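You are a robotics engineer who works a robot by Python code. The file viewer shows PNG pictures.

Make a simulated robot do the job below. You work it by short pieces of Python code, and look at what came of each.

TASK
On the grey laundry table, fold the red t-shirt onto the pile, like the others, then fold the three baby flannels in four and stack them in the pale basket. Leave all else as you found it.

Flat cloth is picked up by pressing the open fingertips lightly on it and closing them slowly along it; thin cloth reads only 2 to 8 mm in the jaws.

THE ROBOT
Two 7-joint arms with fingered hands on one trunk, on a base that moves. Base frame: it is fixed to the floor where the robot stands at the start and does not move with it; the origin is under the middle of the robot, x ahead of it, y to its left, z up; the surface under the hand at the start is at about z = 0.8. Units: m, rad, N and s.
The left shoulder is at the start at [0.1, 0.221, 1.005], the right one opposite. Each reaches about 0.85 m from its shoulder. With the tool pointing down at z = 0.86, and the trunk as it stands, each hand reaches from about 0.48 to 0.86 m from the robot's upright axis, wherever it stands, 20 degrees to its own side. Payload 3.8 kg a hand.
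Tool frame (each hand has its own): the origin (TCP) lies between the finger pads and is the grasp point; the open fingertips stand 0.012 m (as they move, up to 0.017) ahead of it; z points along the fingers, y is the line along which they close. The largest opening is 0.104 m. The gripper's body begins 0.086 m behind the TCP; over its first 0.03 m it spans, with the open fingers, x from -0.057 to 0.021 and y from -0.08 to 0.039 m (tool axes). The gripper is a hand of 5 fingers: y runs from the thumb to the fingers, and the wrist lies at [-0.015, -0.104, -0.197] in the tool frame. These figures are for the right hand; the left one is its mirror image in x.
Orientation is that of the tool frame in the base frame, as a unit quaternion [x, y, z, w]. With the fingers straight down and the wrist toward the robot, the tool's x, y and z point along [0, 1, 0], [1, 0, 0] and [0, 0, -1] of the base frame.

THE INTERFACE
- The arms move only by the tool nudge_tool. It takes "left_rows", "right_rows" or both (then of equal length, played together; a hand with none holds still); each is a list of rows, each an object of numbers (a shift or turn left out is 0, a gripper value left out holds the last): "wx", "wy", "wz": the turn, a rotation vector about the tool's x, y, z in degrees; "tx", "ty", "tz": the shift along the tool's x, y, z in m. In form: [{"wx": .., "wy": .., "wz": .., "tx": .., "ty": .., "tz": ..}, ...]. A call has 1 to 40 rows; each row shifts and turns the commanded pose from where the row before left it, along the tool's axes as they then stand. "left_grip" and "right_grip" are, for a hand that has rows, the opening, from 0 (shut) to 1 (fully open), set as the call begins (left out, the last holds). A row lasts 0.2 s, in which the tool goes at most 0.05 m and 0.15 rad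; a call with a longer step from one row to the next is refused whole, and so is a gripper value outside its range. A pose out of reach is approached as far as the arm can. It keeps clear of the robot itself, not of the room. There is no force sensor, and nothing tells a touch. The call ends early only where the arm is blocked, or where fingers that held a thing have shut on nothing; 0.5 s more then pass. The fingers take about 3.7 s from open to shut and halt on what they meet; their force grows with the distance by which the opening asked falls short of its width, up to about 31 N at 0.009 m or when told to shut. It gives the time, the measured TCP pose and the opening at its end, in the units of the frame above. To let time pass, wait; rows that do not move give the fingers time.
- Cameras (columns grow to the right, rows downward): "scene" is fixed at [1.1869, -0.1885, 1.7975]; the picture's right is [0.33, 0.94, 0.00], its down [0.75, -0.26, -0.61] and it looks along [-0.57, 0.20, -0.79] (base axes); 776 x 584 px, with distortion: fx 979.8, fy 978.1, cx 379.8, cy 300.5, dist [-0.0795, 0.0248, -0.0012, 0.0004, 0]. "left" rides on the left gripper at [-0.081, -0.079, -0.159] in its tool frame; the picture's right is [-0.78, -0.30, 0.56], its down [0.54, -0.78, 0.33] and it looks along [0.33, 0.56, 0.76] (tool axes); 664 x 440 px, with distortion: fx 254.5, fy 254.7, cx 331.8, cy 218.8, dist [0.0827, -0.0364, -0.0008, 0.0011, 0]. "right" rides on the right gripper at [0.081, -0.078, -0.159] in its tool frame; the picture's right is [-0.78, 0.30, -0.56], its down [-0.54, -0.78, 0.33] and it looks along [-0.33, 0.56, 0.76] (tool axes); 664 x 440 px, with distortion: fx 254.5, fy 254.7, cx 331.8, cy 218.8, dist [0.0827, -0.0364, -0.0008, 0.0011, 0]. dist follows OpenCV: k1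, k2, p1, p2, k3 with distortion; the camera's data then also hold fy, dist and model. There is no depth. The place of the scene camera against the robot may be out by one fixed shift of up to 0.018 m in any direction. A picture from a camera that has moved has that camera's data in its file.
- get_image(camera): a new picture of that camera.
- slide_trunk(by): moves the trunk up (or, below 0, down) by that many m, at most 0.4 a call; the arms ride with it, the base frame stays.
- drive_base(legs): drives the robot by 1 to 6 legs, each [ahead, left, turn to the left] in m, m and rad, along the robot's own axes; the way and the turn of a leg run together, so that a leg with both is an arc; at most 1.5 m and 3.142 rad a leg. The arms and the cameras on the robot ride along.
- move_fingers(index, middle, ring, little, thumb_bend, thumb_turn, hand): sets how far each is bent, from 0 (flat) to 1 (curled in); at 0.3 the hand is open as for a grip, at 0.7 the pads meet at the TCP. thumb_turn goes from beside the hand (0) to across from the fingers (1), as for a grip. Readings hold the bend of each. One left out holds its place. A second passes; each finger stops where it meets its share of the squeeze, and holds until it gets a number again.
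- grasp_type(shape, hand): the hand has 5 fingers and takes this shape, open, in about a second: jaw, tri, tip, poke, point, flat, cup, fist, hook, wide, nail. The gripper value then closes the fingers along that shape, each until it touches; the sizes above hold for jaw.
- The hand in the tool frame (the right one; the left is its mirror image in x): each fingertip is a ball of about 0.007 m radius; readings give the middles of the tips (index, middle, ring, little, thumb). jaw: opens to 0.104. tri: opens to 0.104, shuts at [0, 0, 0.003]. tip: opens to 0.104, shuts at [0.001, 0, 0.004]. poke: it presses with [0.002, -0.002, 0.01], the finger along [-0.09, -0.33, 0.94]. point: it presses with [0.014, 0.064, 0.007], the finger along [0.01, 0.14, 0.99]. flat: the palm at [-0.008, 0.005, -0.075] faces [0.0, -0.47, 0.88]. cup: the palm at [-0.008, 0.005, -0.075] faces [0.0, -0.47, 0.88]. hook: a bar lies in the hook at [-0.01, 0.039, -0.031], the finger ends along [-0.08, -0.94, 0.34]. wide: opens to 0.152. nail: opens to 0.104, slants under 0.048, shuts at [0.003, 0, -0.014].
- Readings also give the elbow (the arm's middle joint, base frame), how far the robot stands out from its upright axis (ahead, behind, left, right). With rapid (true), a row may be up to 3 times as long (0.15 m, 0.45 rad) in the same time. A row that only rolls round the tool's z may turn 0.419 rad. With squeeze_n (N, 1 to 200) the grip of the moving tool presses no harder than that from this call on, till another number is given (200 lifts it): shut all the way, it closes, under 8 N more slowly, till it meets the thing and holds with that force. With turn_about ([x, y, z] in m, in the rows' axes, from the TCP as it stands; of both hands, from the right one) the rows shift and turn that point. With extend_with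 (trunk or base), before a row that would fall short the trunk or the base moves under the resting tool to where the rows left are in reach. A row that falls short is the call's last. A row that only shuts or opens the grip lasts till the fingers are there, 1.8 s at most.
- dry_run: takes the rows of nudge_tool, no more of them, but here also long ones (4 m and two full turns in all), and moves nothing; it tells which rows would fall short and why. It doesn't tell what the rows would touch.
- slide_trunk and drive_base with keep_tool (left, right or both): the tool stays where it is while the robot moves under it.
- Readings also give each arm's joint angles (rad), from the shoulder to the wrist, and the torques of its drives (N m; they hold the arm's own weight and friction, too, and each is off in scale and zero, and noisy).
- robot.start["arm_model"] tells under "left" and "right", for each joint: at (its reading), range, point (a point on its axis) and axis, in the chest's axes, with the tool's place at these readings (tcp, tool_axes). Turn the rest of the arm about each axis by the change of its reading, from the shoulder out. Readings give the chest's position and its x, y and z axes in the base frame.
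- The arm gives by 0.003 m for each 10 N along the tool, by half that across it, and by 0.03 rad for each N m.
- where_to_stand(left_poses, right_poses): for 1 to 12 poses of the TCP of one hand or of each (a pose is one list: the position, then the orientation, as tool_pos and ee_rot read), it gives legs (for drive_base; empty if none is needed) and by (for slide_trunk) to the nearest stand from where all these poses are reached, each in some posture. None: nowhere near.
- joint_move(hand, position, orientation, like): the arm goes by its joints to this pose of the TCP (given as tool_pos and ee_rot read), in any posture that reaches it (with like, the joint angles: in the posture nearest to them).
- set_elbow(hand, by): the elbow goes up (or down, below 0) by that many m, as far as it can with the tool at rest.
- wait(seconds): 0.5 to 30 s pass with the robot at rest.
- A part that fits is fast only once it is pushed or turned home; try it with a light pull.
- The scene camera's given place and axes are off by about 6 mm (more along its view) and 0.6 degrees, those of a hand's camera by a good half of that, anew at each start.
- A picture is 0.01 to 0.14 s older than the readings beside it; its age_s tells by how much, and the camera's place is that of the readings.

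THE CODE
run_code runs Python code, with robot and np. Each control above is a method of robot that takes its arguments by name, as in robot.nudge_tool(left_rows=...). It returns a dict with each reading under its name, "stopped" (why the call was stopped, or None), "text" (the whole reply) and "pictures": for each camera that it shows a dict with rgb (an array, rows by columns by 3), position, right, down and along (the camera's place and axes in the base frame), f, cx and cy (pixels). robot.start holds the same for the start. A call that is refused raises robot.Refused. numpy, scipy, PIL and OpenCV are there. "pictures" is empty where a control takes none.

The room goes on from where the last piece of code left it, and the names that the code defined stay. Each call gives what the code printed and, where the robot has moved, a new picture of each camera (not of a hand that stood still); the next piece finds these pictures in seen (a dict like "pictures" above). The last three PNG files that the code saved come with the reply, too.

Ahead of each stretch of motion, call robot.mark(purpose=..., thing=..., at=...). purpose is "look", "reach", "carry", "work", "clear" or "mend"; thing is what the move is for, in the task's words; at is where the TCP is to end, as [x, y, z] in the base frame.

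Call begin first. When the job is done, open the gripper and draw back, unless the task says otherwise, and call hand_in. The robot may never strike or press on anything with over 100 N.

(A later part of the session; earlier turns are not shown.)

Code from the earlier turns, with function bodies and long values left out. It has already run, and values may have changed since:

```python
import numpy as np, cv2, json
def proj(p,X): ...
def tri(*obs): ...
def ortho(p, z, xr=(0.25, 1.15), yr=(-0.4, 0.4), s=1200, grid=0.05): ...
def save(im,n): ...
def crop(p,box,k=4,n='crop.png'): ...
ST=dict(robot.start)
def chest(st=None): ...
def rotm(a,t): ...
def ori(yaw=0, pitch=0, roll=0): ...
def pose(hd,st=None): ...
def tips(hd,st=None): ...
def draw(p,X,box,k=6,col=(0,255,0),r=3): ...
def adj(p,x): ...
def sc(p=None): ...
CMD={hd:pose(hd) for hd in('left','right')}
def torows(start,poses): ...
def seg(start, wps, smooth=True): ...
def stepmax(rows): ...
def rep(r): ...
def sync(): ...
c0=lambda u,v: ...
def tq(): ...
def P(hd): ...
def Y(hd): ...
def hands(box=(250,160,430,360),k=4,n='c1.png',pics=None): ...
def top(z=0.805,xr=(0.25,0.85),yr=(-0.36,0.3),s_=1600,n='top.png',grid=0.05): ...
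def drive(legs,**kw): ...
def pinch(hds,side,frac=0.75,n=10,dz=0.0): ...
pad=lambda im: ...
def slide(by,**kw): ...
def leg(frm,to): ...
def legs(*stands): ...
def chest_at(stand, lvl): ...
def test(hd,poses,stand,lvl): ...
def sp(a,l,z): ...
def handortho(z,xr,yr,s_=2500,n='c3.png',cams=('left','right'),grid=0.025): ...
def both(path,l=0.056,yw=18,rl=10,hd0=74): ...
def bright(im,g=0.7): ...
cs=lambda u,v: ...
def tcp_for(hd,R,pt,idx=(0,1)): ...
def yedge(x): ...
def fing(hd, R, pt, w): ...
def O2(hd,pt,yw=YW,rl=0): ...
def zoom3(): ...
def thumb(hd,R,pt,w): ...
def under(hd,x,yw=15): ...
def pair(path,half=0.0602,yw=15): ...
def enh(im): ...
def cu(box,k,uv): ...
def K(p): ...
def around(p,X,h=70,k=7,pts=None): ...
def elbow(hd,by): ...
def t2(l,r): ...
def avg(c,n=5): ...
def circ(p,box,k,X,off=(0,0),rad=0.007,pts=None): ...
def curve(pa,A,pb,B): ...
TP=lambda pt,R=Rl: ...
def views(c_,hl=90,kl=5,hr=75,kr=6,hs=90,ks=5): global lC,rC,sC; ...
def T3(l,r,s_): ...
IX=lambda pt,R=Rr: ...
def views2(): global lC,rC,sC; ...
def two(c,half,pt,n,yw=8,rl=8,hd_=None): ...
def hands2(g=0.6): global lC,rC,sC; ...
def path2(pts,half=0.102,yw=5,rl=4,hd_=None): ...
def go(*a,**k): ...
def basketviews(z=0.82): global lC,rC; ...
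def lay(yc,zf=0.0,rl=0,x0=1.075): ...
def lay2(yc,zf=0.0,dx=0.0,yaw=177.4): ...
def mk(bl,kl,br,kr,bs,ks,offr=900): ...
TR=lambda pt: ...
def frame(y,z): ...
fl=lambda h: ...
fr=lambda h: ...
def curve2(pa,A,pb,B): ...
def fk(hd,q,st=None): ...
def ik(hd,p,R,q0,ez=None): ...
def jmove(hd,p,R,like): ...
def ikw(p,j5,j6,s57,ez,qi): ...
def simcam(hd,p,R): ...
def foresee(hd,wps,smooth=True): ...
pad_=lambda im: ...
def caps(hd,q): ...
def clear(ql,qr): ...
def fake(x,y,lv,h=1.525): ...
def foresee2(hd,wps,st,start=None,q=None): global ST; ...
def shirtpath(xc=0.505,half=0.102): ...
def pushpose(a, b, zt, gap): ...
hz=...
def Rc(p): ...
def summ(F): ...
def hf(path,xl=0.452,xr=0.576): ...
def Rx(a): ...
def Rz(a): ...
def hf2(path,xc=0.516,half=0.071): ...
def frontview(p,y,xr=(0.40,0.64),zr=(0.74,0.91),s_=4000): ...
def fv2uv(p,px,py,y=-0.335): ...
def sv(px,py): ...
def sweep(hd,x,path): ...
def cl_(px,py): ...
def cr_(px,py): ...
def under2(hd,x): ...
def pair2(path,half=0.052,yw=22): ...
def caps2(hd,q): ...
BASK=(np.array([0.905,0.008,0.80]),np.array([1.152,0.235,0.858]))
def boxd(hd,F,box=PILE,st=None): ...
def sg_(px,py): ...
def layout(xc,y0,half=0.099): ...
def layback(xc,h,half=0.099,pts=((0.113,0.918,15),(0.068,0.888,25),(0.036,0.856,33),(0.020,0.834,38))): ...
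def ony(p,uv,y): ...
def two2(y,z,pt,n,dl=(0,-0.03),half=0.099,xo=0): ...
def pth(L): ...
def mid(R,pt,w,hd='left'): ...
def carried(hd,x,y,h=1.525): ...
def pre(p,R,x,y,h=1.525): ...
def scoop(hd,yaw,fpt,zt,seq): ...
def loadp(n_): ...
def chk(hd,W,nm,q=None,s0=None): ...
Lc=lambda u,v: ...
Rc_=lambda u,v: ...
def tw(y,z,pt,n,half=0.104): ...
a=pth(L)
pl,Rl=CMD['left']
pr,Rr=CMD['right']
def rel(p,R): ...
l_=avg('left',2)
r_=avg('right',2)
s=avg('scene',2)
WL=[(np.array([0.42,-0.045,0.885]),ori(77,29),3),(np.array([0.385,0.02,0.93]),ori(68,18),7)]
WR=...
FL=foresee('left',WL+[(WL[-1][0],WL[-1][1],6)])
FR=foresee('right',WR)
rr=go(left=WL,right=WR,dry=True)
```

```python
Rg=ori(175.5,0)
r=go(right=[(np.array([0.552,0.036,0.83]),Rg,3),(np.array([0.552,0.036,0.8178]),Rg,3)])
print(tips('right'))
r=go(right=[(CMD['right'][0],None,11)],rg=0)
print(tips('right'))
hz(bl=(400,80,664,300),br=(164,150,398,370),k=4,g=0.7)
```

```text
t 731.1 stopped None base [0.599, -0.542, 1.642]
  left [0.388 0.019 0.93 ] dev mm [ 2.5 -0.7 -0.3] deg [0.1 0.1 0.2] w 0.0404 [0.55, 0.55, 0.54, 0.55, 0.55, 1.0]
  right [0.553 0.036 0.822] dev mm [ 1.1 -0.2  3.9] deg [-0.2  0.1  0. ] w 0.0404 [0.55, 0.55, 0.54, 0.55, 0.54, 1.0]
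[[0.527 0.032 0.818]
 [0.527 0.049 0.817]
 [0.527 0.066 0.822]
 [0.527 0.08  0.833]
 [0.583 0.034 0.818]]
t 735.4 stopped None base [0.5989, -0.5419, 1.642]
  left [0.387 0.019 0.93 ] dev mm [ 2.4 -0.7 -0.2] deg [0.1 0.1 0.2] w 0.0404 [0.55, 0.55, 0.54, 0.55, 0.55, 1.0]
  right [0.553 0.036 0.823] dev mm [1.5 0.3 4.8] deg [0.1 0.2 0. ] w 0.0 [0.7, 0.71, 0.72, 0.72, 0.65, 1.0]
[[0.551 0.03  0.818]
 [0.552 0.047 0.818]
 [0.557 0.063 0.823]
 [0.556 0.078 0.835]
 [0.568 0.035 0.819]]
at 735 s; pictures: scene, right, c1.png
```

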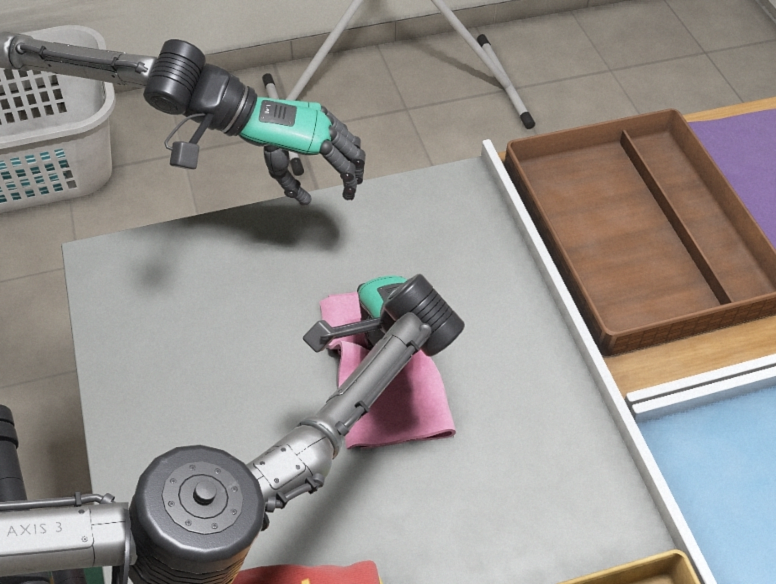

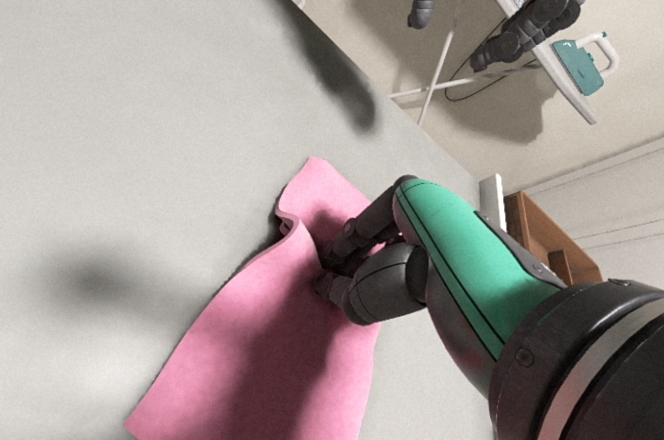

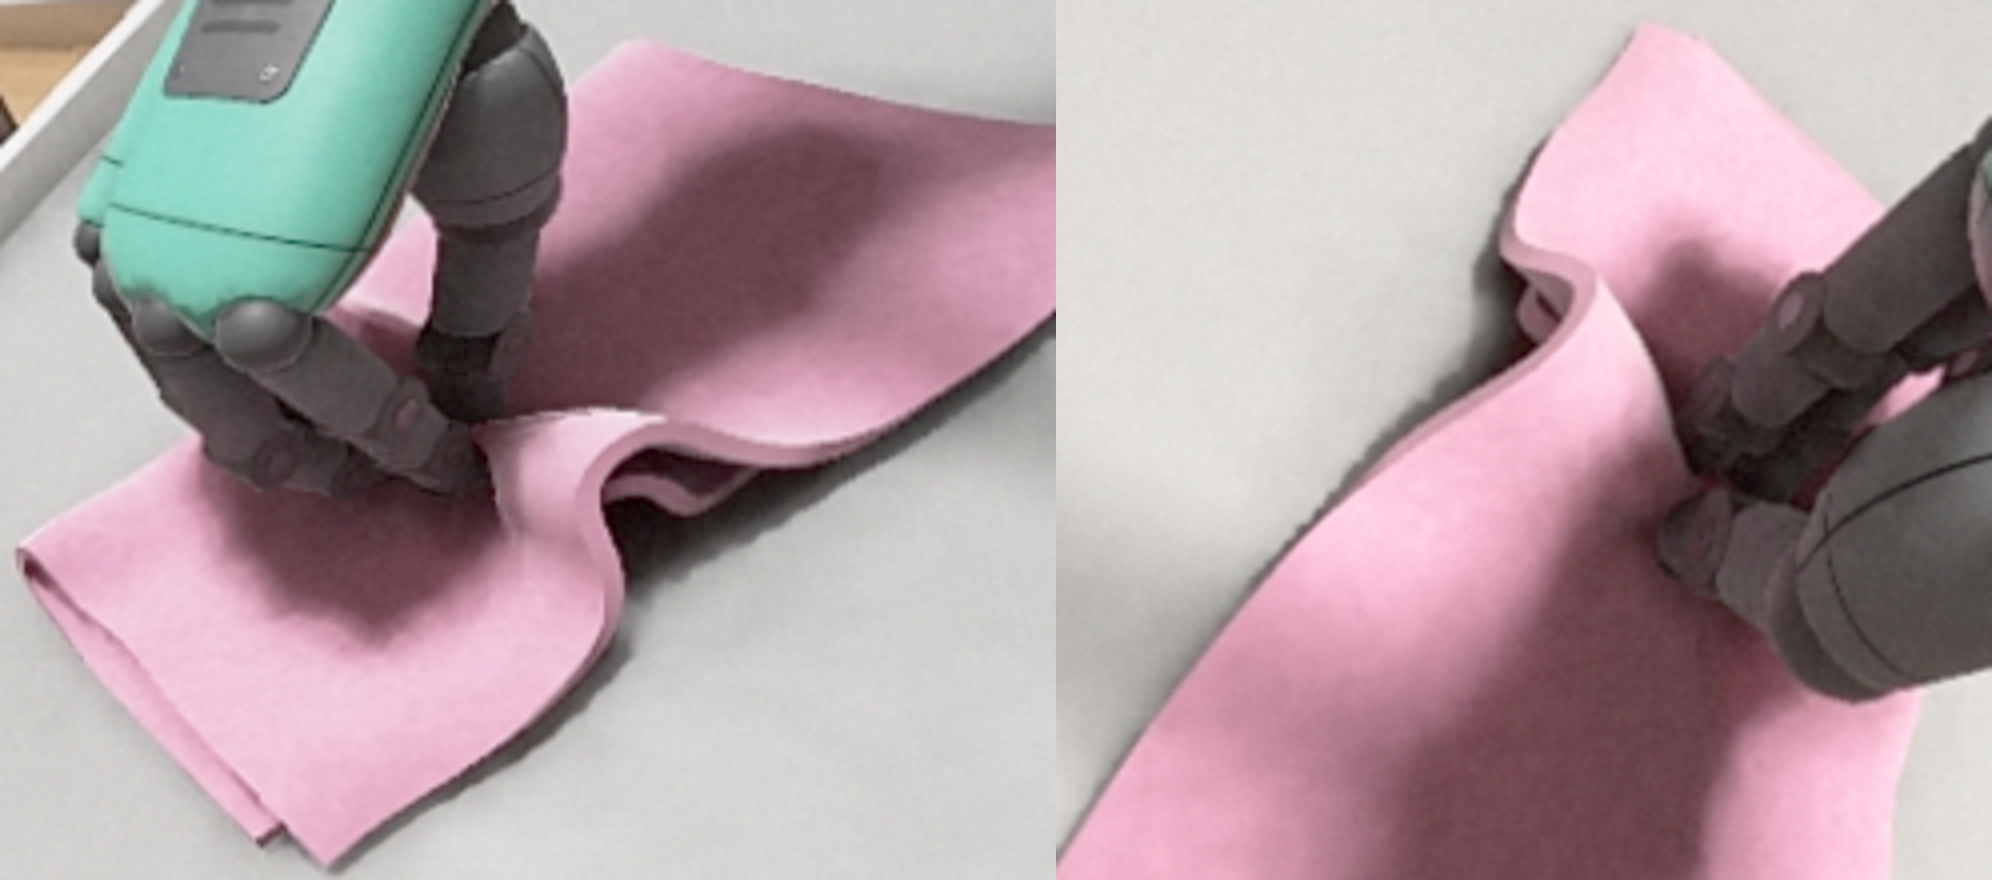

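```python
robot.mark(purpose='work',thing='pink flannel (second fold)',at=[0.565,0.04,0.968])
p0=CMD['right'][0].copy()
W=[(p0+[0,0,0.012],Rg,2),(p0+[0,0,0.075],Rg,5),(np.array([0.563,0.038,0.968]),ori(172,1),6)]
F=foresee('right',W); print(summ(F))
r=go(right=W)
print(tips('right'))
l_=avg('left',2); r_=avg('right',2)
save(np.hstack([bright(crop(l_,(380,0,664,284),3,None),0.7),bright(crop(r_,(124,120,408,404),3,None),0.7)]),'c4.png')
```

```text
ez 1.105 err 0.000 q4max 1.16 q6 -1.03..-0.92 q1 1.31..1.54
t 739.0 stopped None base [0.5989, -0.5419, 1.642]
  left [0.387 0.02  0.929] dev mm [ 2.3 -0.  -0.5] deg [-0.1  0.1  0.2] w 0.0404 [0.55, 0.55, 0.54, 0.55, 0.55, 1.0]
  right [0.565 0.038 0.968] dev mm [ 2.   0.3 -0.2] deg [-0.2  0.3  0.3] w 0.0 [0.7, 0.71, 0.72, 0.72, 0.65, 1.0]
[[0.563 0.032 0.963]
 [0.564 0.049 0.963]
 [0.57  0.065 0.968]
 [0.57  0.08  0.98 ]
 [0.578 0.039 0.964]]
at 740 s; pictures: scene, right, c4.png
```

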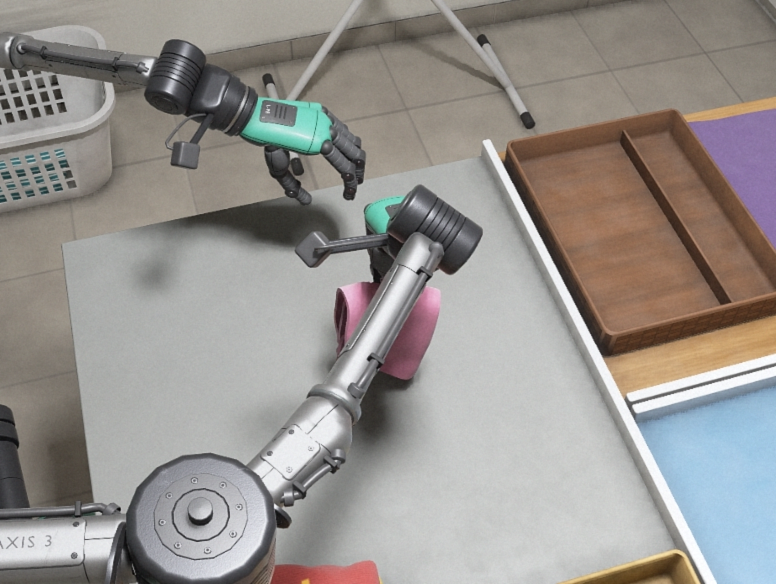

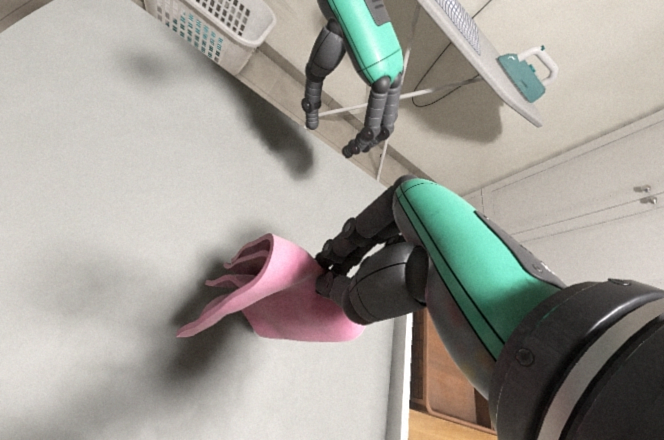

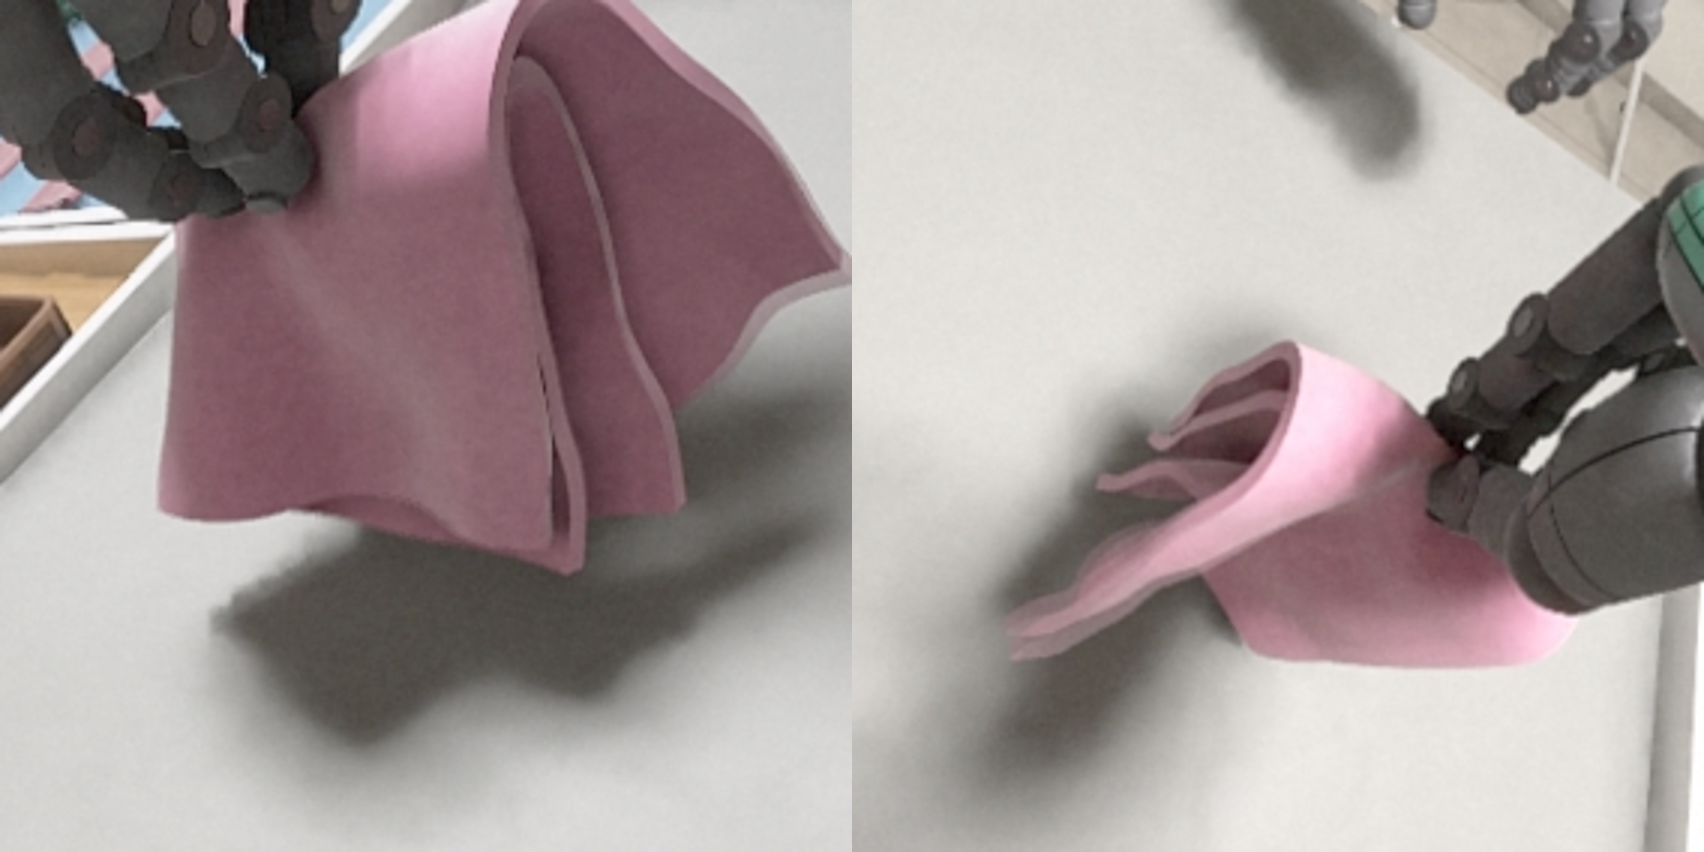

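```python
l_=robot.get_image(camera='left')['pictures']['left']; r_=robot.get_image(camera='right')['pictures']['right']
print('flare',tri((l_,(663,91)),(r_,(178,335))))
print('inner thumb',tri((l_,(607,168)),(r_,(206,281))))
print('finger',tri((l_,(573,190)),(r_,(224,267))))
CW=[(np.array([0.68,0.07,1.015]),ori(150,5),6),(np.array([0.85,0.125,1.03]),ori(116,12),7),(np.array([0.97,0.165,1.025]),ori(92,17),6),(np.array([1.015,0.19,1.015]),ori(87.4,18),3)]
LW=[(np.array([1.024,0.255,0.99]),ori(87.4,22),4),(np.array([1.023,0.235,0.955]),ori(87.4,24),3),(np.array([1.018,0.135,0.94]),ori(87.4,30),7),(np.array([1.014,0.062,0.886]),ori(87.4,37),7)]
F=foresee('right',CW+LW); n=sum(w[2] for w in CW)
print(summ(F[:n]),boxd('right',F[:n]),summ(F[n:]),boxd('right',F[n:]),boxd('right',F[n:],BASK))
print(np.round(F[::3,4:],2))
go(right=CW,dry=True);
```

```text
flare (array([ 0.626, -0.03 ,  0.867]), [0.0013, 0.0013])
inner thumb (array([ 0.576, -0.025,  0.842]), [0.001, 0.001])
finger (array([ 0.556, -0.015,  0.835]), [0.0017, 0.0017])
ez 1.179 err 0.000 q4max 1.45 q6 -1.00..-0.56 q1 1.57..1.67 0.218 ez 1.125 err 0.000 q4max 1.67 q6 -0.53..-0.29 q1 0.39..1.60 0.055 0.052
[[ 1.57  0.48 -1.52  1.22  1.9  -1.   -0.68]
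 [ 1.61  0.66 -1.52  1.34  1.86 -0.95 -0.53]
 [ 1.64  0.82 -1.53  1.42  1.8  -0.88 -0.38]
 [ 1.66  0.96 -1.55  1.45  1.7  -0.79 -0.2 ]
 [ 1.67  1.05 -1.58  1.43  1.58 -0.71 -0.  ]
 [ 1.67  1.09 -1.61  1.38  1.43 -0.66  0.19]
 [ 1.66  1.09 -1.63  1.3   1.25 -0.62  0.42]
 [ 1.63  1.02 -1.62  1.09  1.31 -0.56  0.35]
 [ 1.53  0.73 -1.47  0.57  1.59 -0.48 -0.09]
 [ 1.45  0.75 -1.47  0.62  1.57 -0.37 -0.06]
 [ 1.39  0.95 -1.51  0.97  1.13 -0.29  0.45]
 [ 1.19  1.15 -1.31  1.29  0.65 -0.32  0.87]
 [ 0.95  1.27 -1.13  1.5   0.28 -0.33  1.21]
 [ 0.65  1.33 -0.92  1.62 -0.16 -0.34  1.62]
 [ 0.39  1.34 -0.78  1.67 -0.6  -0.4   2.03]]
{'right_rows': array([0.027, 0.086])}
every row is in reach
right fingertips at the last pose, as now bent (base frame): [[1.01, 0.193, 1.011], [1.028, 0.194, 1.01], [1.044, 0.189, 1.014], [1.059, 0.186, 1.026], [1.018, 0.179, 1.007]]
at 740 s; pictures: scene
```

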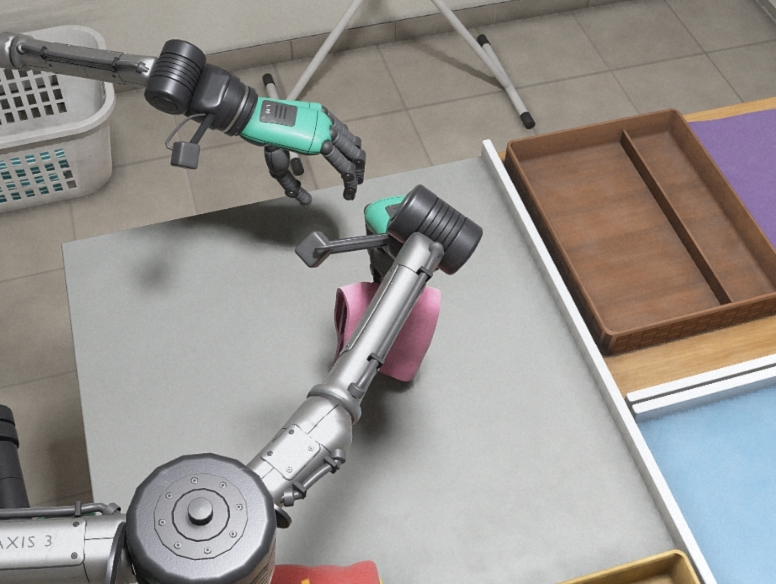

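```python
robot.mark(purpose='carry',thing='pink flannel',at=[1.014,0.062,0.886])
CW=[(np.array([0.68,0.07,1.015]),ori(150,5),6),(np.array([0.85,0.125,1.03]),ori(116,12),7),(np.array([0.97,0.17,1.027]),ori(92,18),6),(np.array([1.018,0.205,1.015]),ori(87.4,22),4)]
r=go(right=CW)
print(ST['right_elbow'],ST['right_joint angles'])
robot.wait(seconds=1.0)
r_=avg('right',2)
save(np.hstack([bright(crop(r_,(80,170,400,440),4,None),0.7)]),'c4.png')
```

```text
t 745.4 stopped None base [0.5989, -0.5419, 1.642]
  left [0.388 0.02  0.929] dev mm [ 2.5  0.1 -0.5] deg [-0.1  0.1  0.2] w 0.0404 [0.55, 0.55, 0.54, 0.55, 0.55, 1.0]
  right [1.02  0.206 1.013] dev mm [ 1.6  1.4 -1.9] deg [0.  0.  0.1] w 0.0 [0.71, 0.7, 0.72, 0.72, 0.66, 1.0]
[1.0331, -0.2932, 1.1881] [1.6, 0.995, -1.616, 1.031, 1.309, -0.464, 0.332]
at 747 s; pictures: scene, right, c4.png
```

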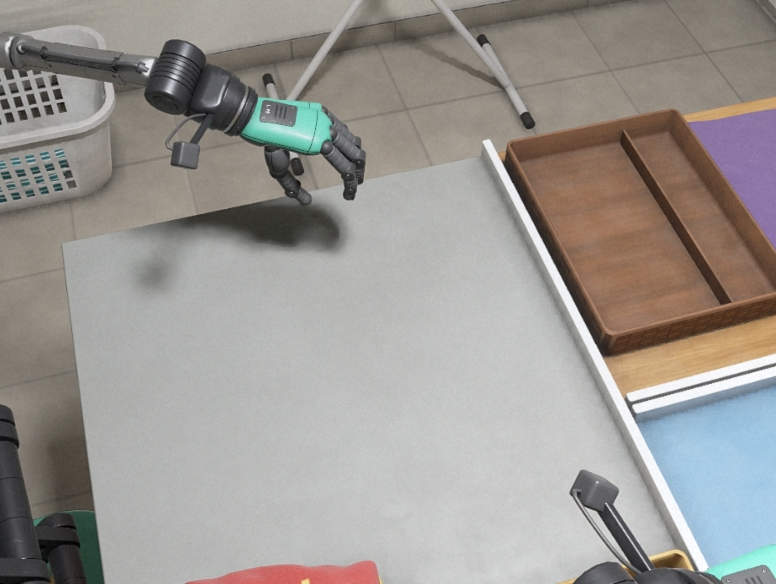

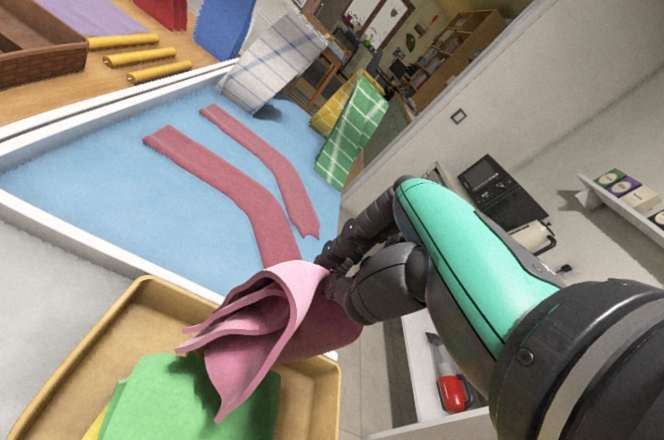

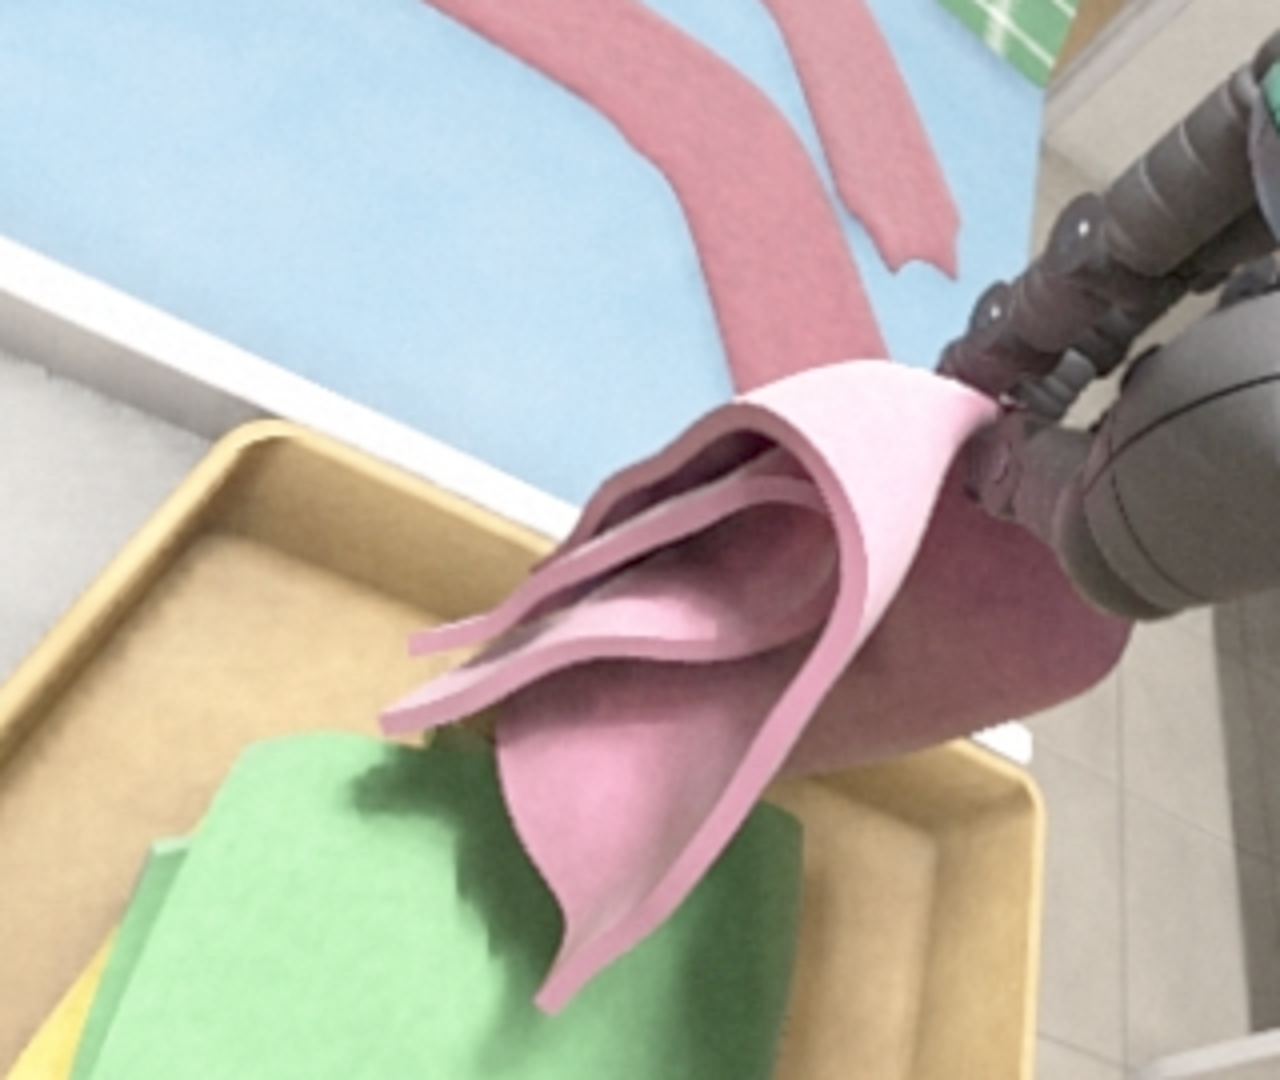

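```python
W1=[(np.array([1.018,0.12,1.018]),ori(87.4,12),4),(np.array([1.017,0.048,1.006]),ori(87.4,3),5)]
W2=[(np.array([1.018,0.055,0.988]),ori(87.4,1),2),(np.array([1.02,0.09,0.966]),ori(87.4,-2),3),(np.array([1.022,0.13,0.936]),ori(87.4,-4),4),(np.array([1.023,0.168,0.902]),ori(87.4,-5),4)]
F=foresee('right',W1+W2); print(summ(F),boxd('right',F),boxd('right',F,BASK),np.round(F[-1,4:],2))
rr=go(right=W1+W2,dry=True)
```

```text
ez 1.158 err 0.000 q4max 1.61 q6 -0.90..-0.54 q1 1.49..1.70 0.187 0.084 [ 1.49  0.64 -1.55  0.41  1.67 -0.86 -0.16]
{'right_rows': array([0.024, 0.044])}
every row is in reach
right fingertips at the last pose, as now bent (base frame): [[1.018, 0.168, 0.898], [1.035, 0.172, 0.894], [1.051, 0.167, 0.901], [1.066, 0.17, 0.913], [1.03, 0.157, 0.9]]
at 747 s; pictures: scene
```

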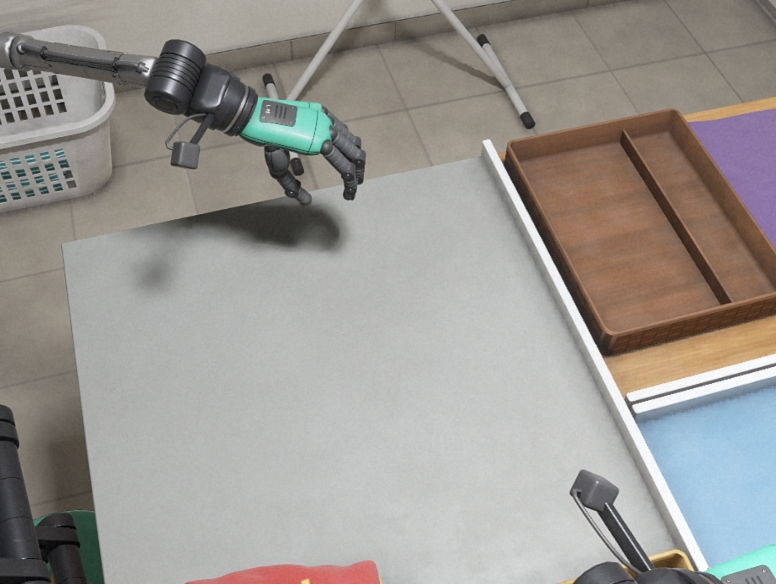

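```python
robot.mark(purpose='carry',thing='pink flannel',at=[1.023,0.168,0.902])
r=go(right=W1)
robot.wait(seconds=0.8)
r_=avg('right',2)
save(np.hstack([bright(crop(r_,(80,130,400,420),4,None),0.7)]),'c4.png')
save(ortho(r_,0.85,(0.88,1.18),(-0.04,0.26),2600,0.025),'c3.png')
```

```text
t 748.9 stopped None base [0.599, -0.5419, 1.642]
  left [0.387 0.02  0.929] dev mm [ 2.4 -0.  -0.5] deg [-0.1  0.1  0.2] w 0.0404 [0.55, 0.55, 0.54, 0.55, 0.55, 1.0]
  right [1.019 0.048 1.005] dev mm [ 1.8  0.3 -1. ] deg [0.2 0.2 0.1] w 0.0 [0.71, 0.7, 0.72, 0.72, 0.66, 1.0]
at 750 s; pictures: scene, right, c4.png, c3.png
```

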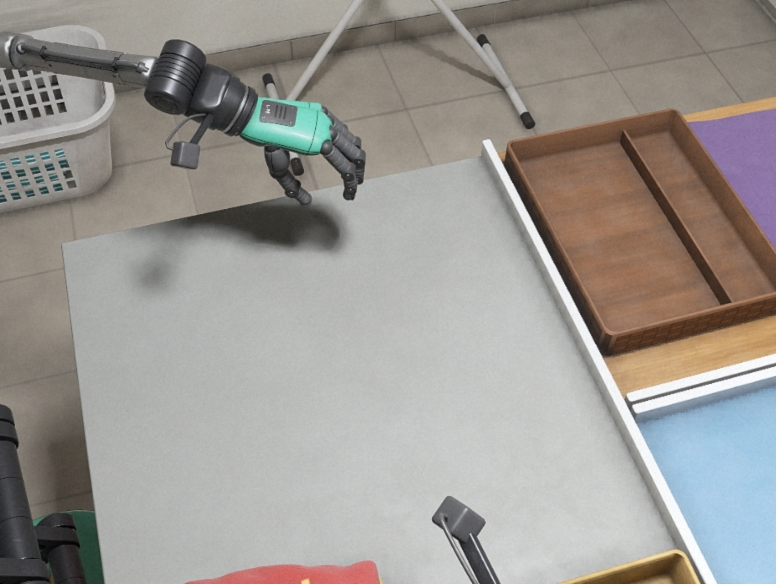

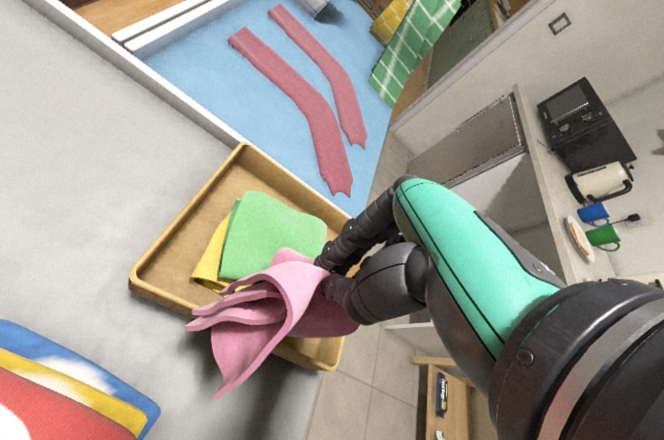

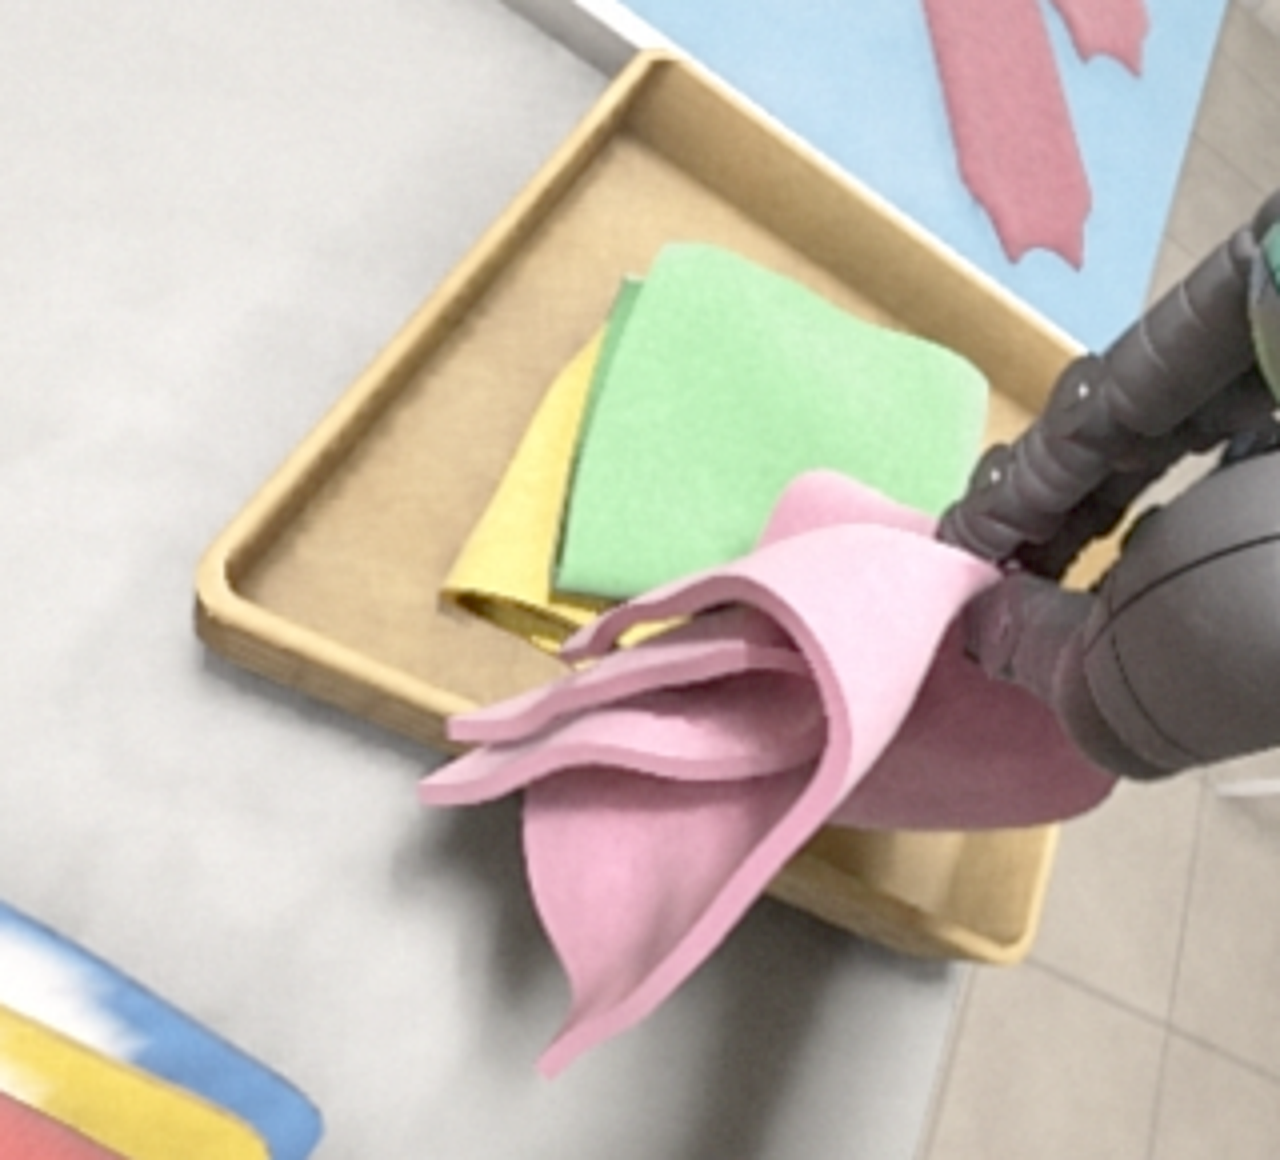

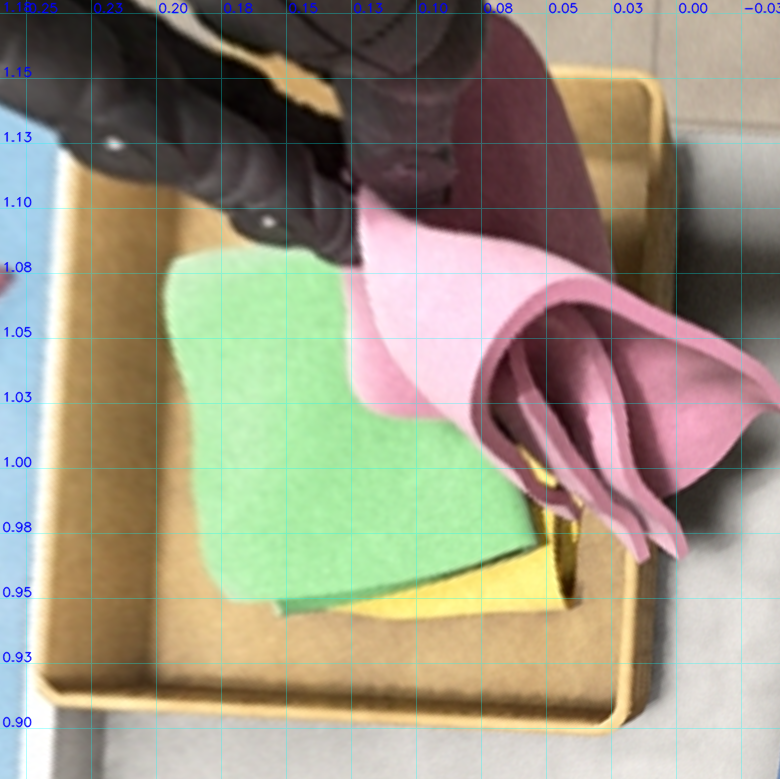

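```python
W=[(np.array([1.022,-0.005,0.998]),ori(87.4,-5),3),(np.array([1.022,-0.042,0.975]),ori(87.4,-12),3),(np.array([1.021,-0.02,0.958]),ori(87.4,-14),3),(np.array([1.021,0.035,0.957]),ori(87.4,-14),4),(np.array([1.022,0.085,0.953]),ori(87.4,-12),4)]
F=foresee('right',W); print(summ(F),boxd('right',F),boxd('right',F,BASK),np.round(F[-1,4:],2))
rr=go(right=W,dry=True)
if 'every row is in reach' in rr['text'] and boxd('right',F)>0.03:
    r=go(right=W)
    r_=avg('right',2)
    save(np.hstack([bright(crop(r_,(80,130,400,420),4,None),0.7)]),'c4.png')
```

```text
ez 1.194 err 0.000 q4max 1.75 q6 -1.13..-0.96 q1 1.62..1.70 0.138 0.133 [ 1.62  1.05 -1.63  1.1   1.52 -1.06  0.19]
{'right_rows': array([0.02 , 0.047])}
every row is in reach
right fingertips at the last pose, as now bent (base frame): [[1.018, 0.084, 0.949], [1.035, 0.088, 0.945], [1.051, 0.084, 0.952], [1.066, 0.087, 0.963], [1.029, 0.072, 0.953]]
t 753.6 stopped None base [0.5989, -0.5419, 1.642]
  left [0.388 0.02  0.929] dev mm [ 2.5  0.2 -0.6] deg [-0.1  0.1  0.2] w 0.0404 [0.55, 0.55, 0.54, 0.55, 0.55, 1.0]
  right [1.024 0.086 0.952] dev mm [ 1.6  0.7 -1.4] deg [-0.1 -0.1  0.2] w 0.0 [0.72, 0.7, 0.72, 0.72, 0.66, 1.0]
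at 754 s; pictures: scene, right, c4.png
```

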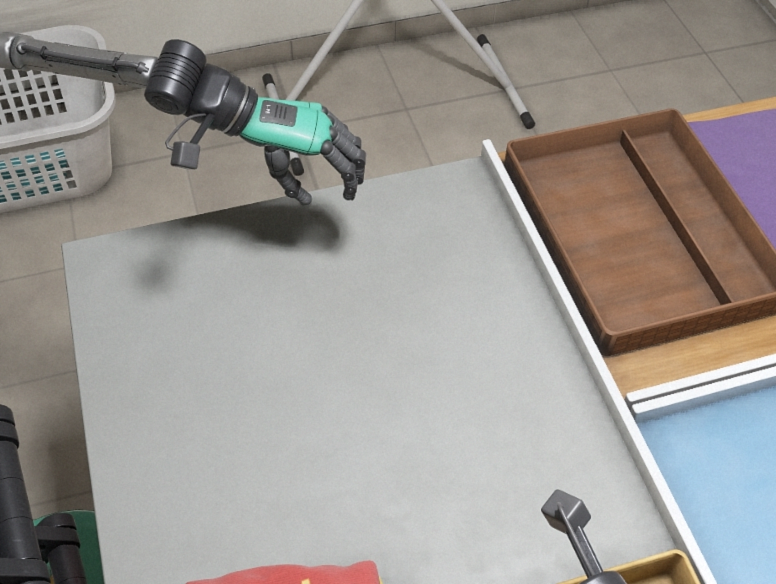

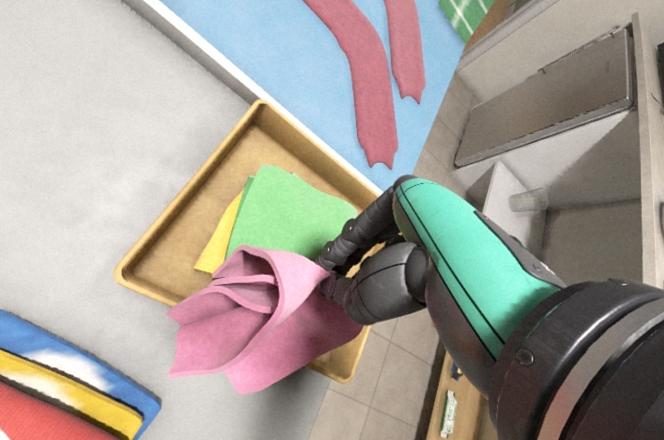

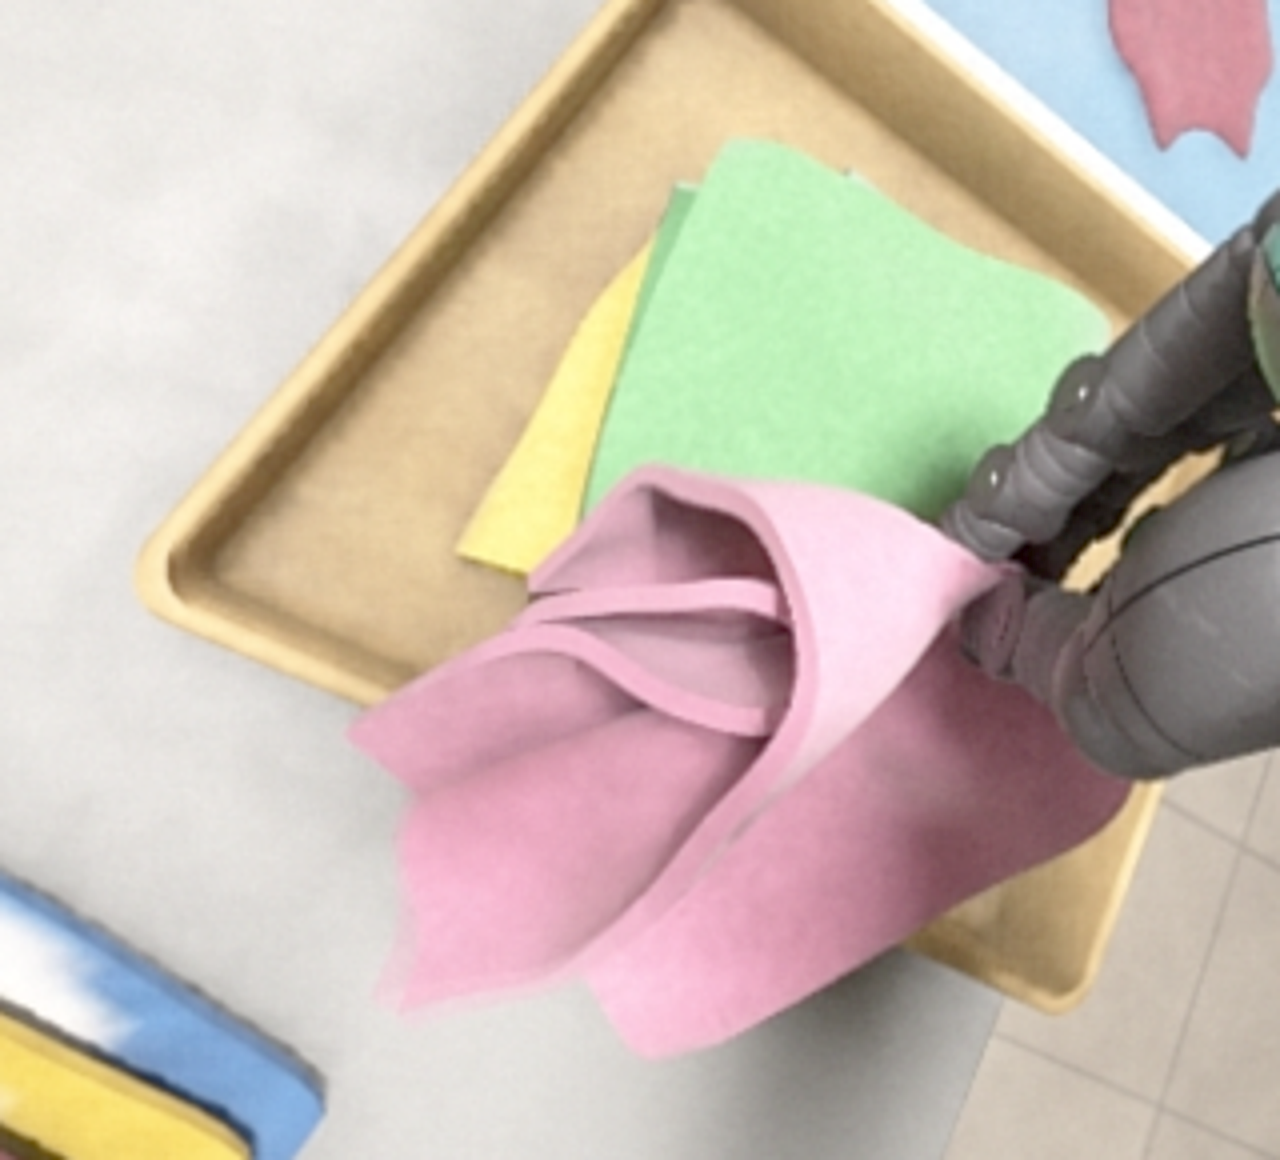

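```python
W=[(np.array([1.022,0.125,0.941]),ori(87.4,-9),3),(np.array([1.022,0.155,0.921]),ori(87.4,-5),3),(np.array([1.022,0.172,0.902]),ori(87.4,-3),3)]
F=foresee('right',W); print(summ(F),boxd('right',F),boxd('right',F,BASK),np.round(F[-1,4:],2))
rr=go(right=W,dry=True)
if 'every row is in reach' in rr['text']:
    r=go(right=W)
    r_=avg('right',2)
    save(np.hstack([bright(crop(r_,(100,150,420,440),4,None),0.8)]),'c4.png')
    save(ortho(r_,0.862,(0.88,1.18),(-0.04,0.26),2600,0.025),'c3.png')
```

```text
ez 1.159 err 0.000 q4max 1.02 q6 -1.02..-0.81 q1 1.49..1.64 0.197 0.084 [ 1.49  0.68 -1.57  0.48  1.67 -0.81 -0.12]
{'right_rows': array([0.015, 0.023])}
every row is in reach
right fingertips at the last pose, as now bent (base frame): [[1.017, 0.171, 0.898], [1.035, 0.175, 0.896], [1.05, 0.171, 0.901], [1.066, 0.173, 0.913], [1.029, 0.159, 0.9]]
t 758.4 stopped None base [0.5989, -0.5419, 1.642]
  left [0.387 0.02  0.929] dev mm [ 2.4 -0.  -0.5] deg [-0.1  0.1  0.2] w 0.0404 [0.55, 0.55, 0.54, 0.55, 0.55, 1.0]
  right [1.024 0.172 0.901] dev mm [ 1.5  0.5 -0.7] deg [ 0.  -0.1  0.2] w 0.0 [0.71, 0.7, 0.72, 0.72, 0.66, 1.0]
at 758 s; pictures: scene, right, c4.png, c3.png
```

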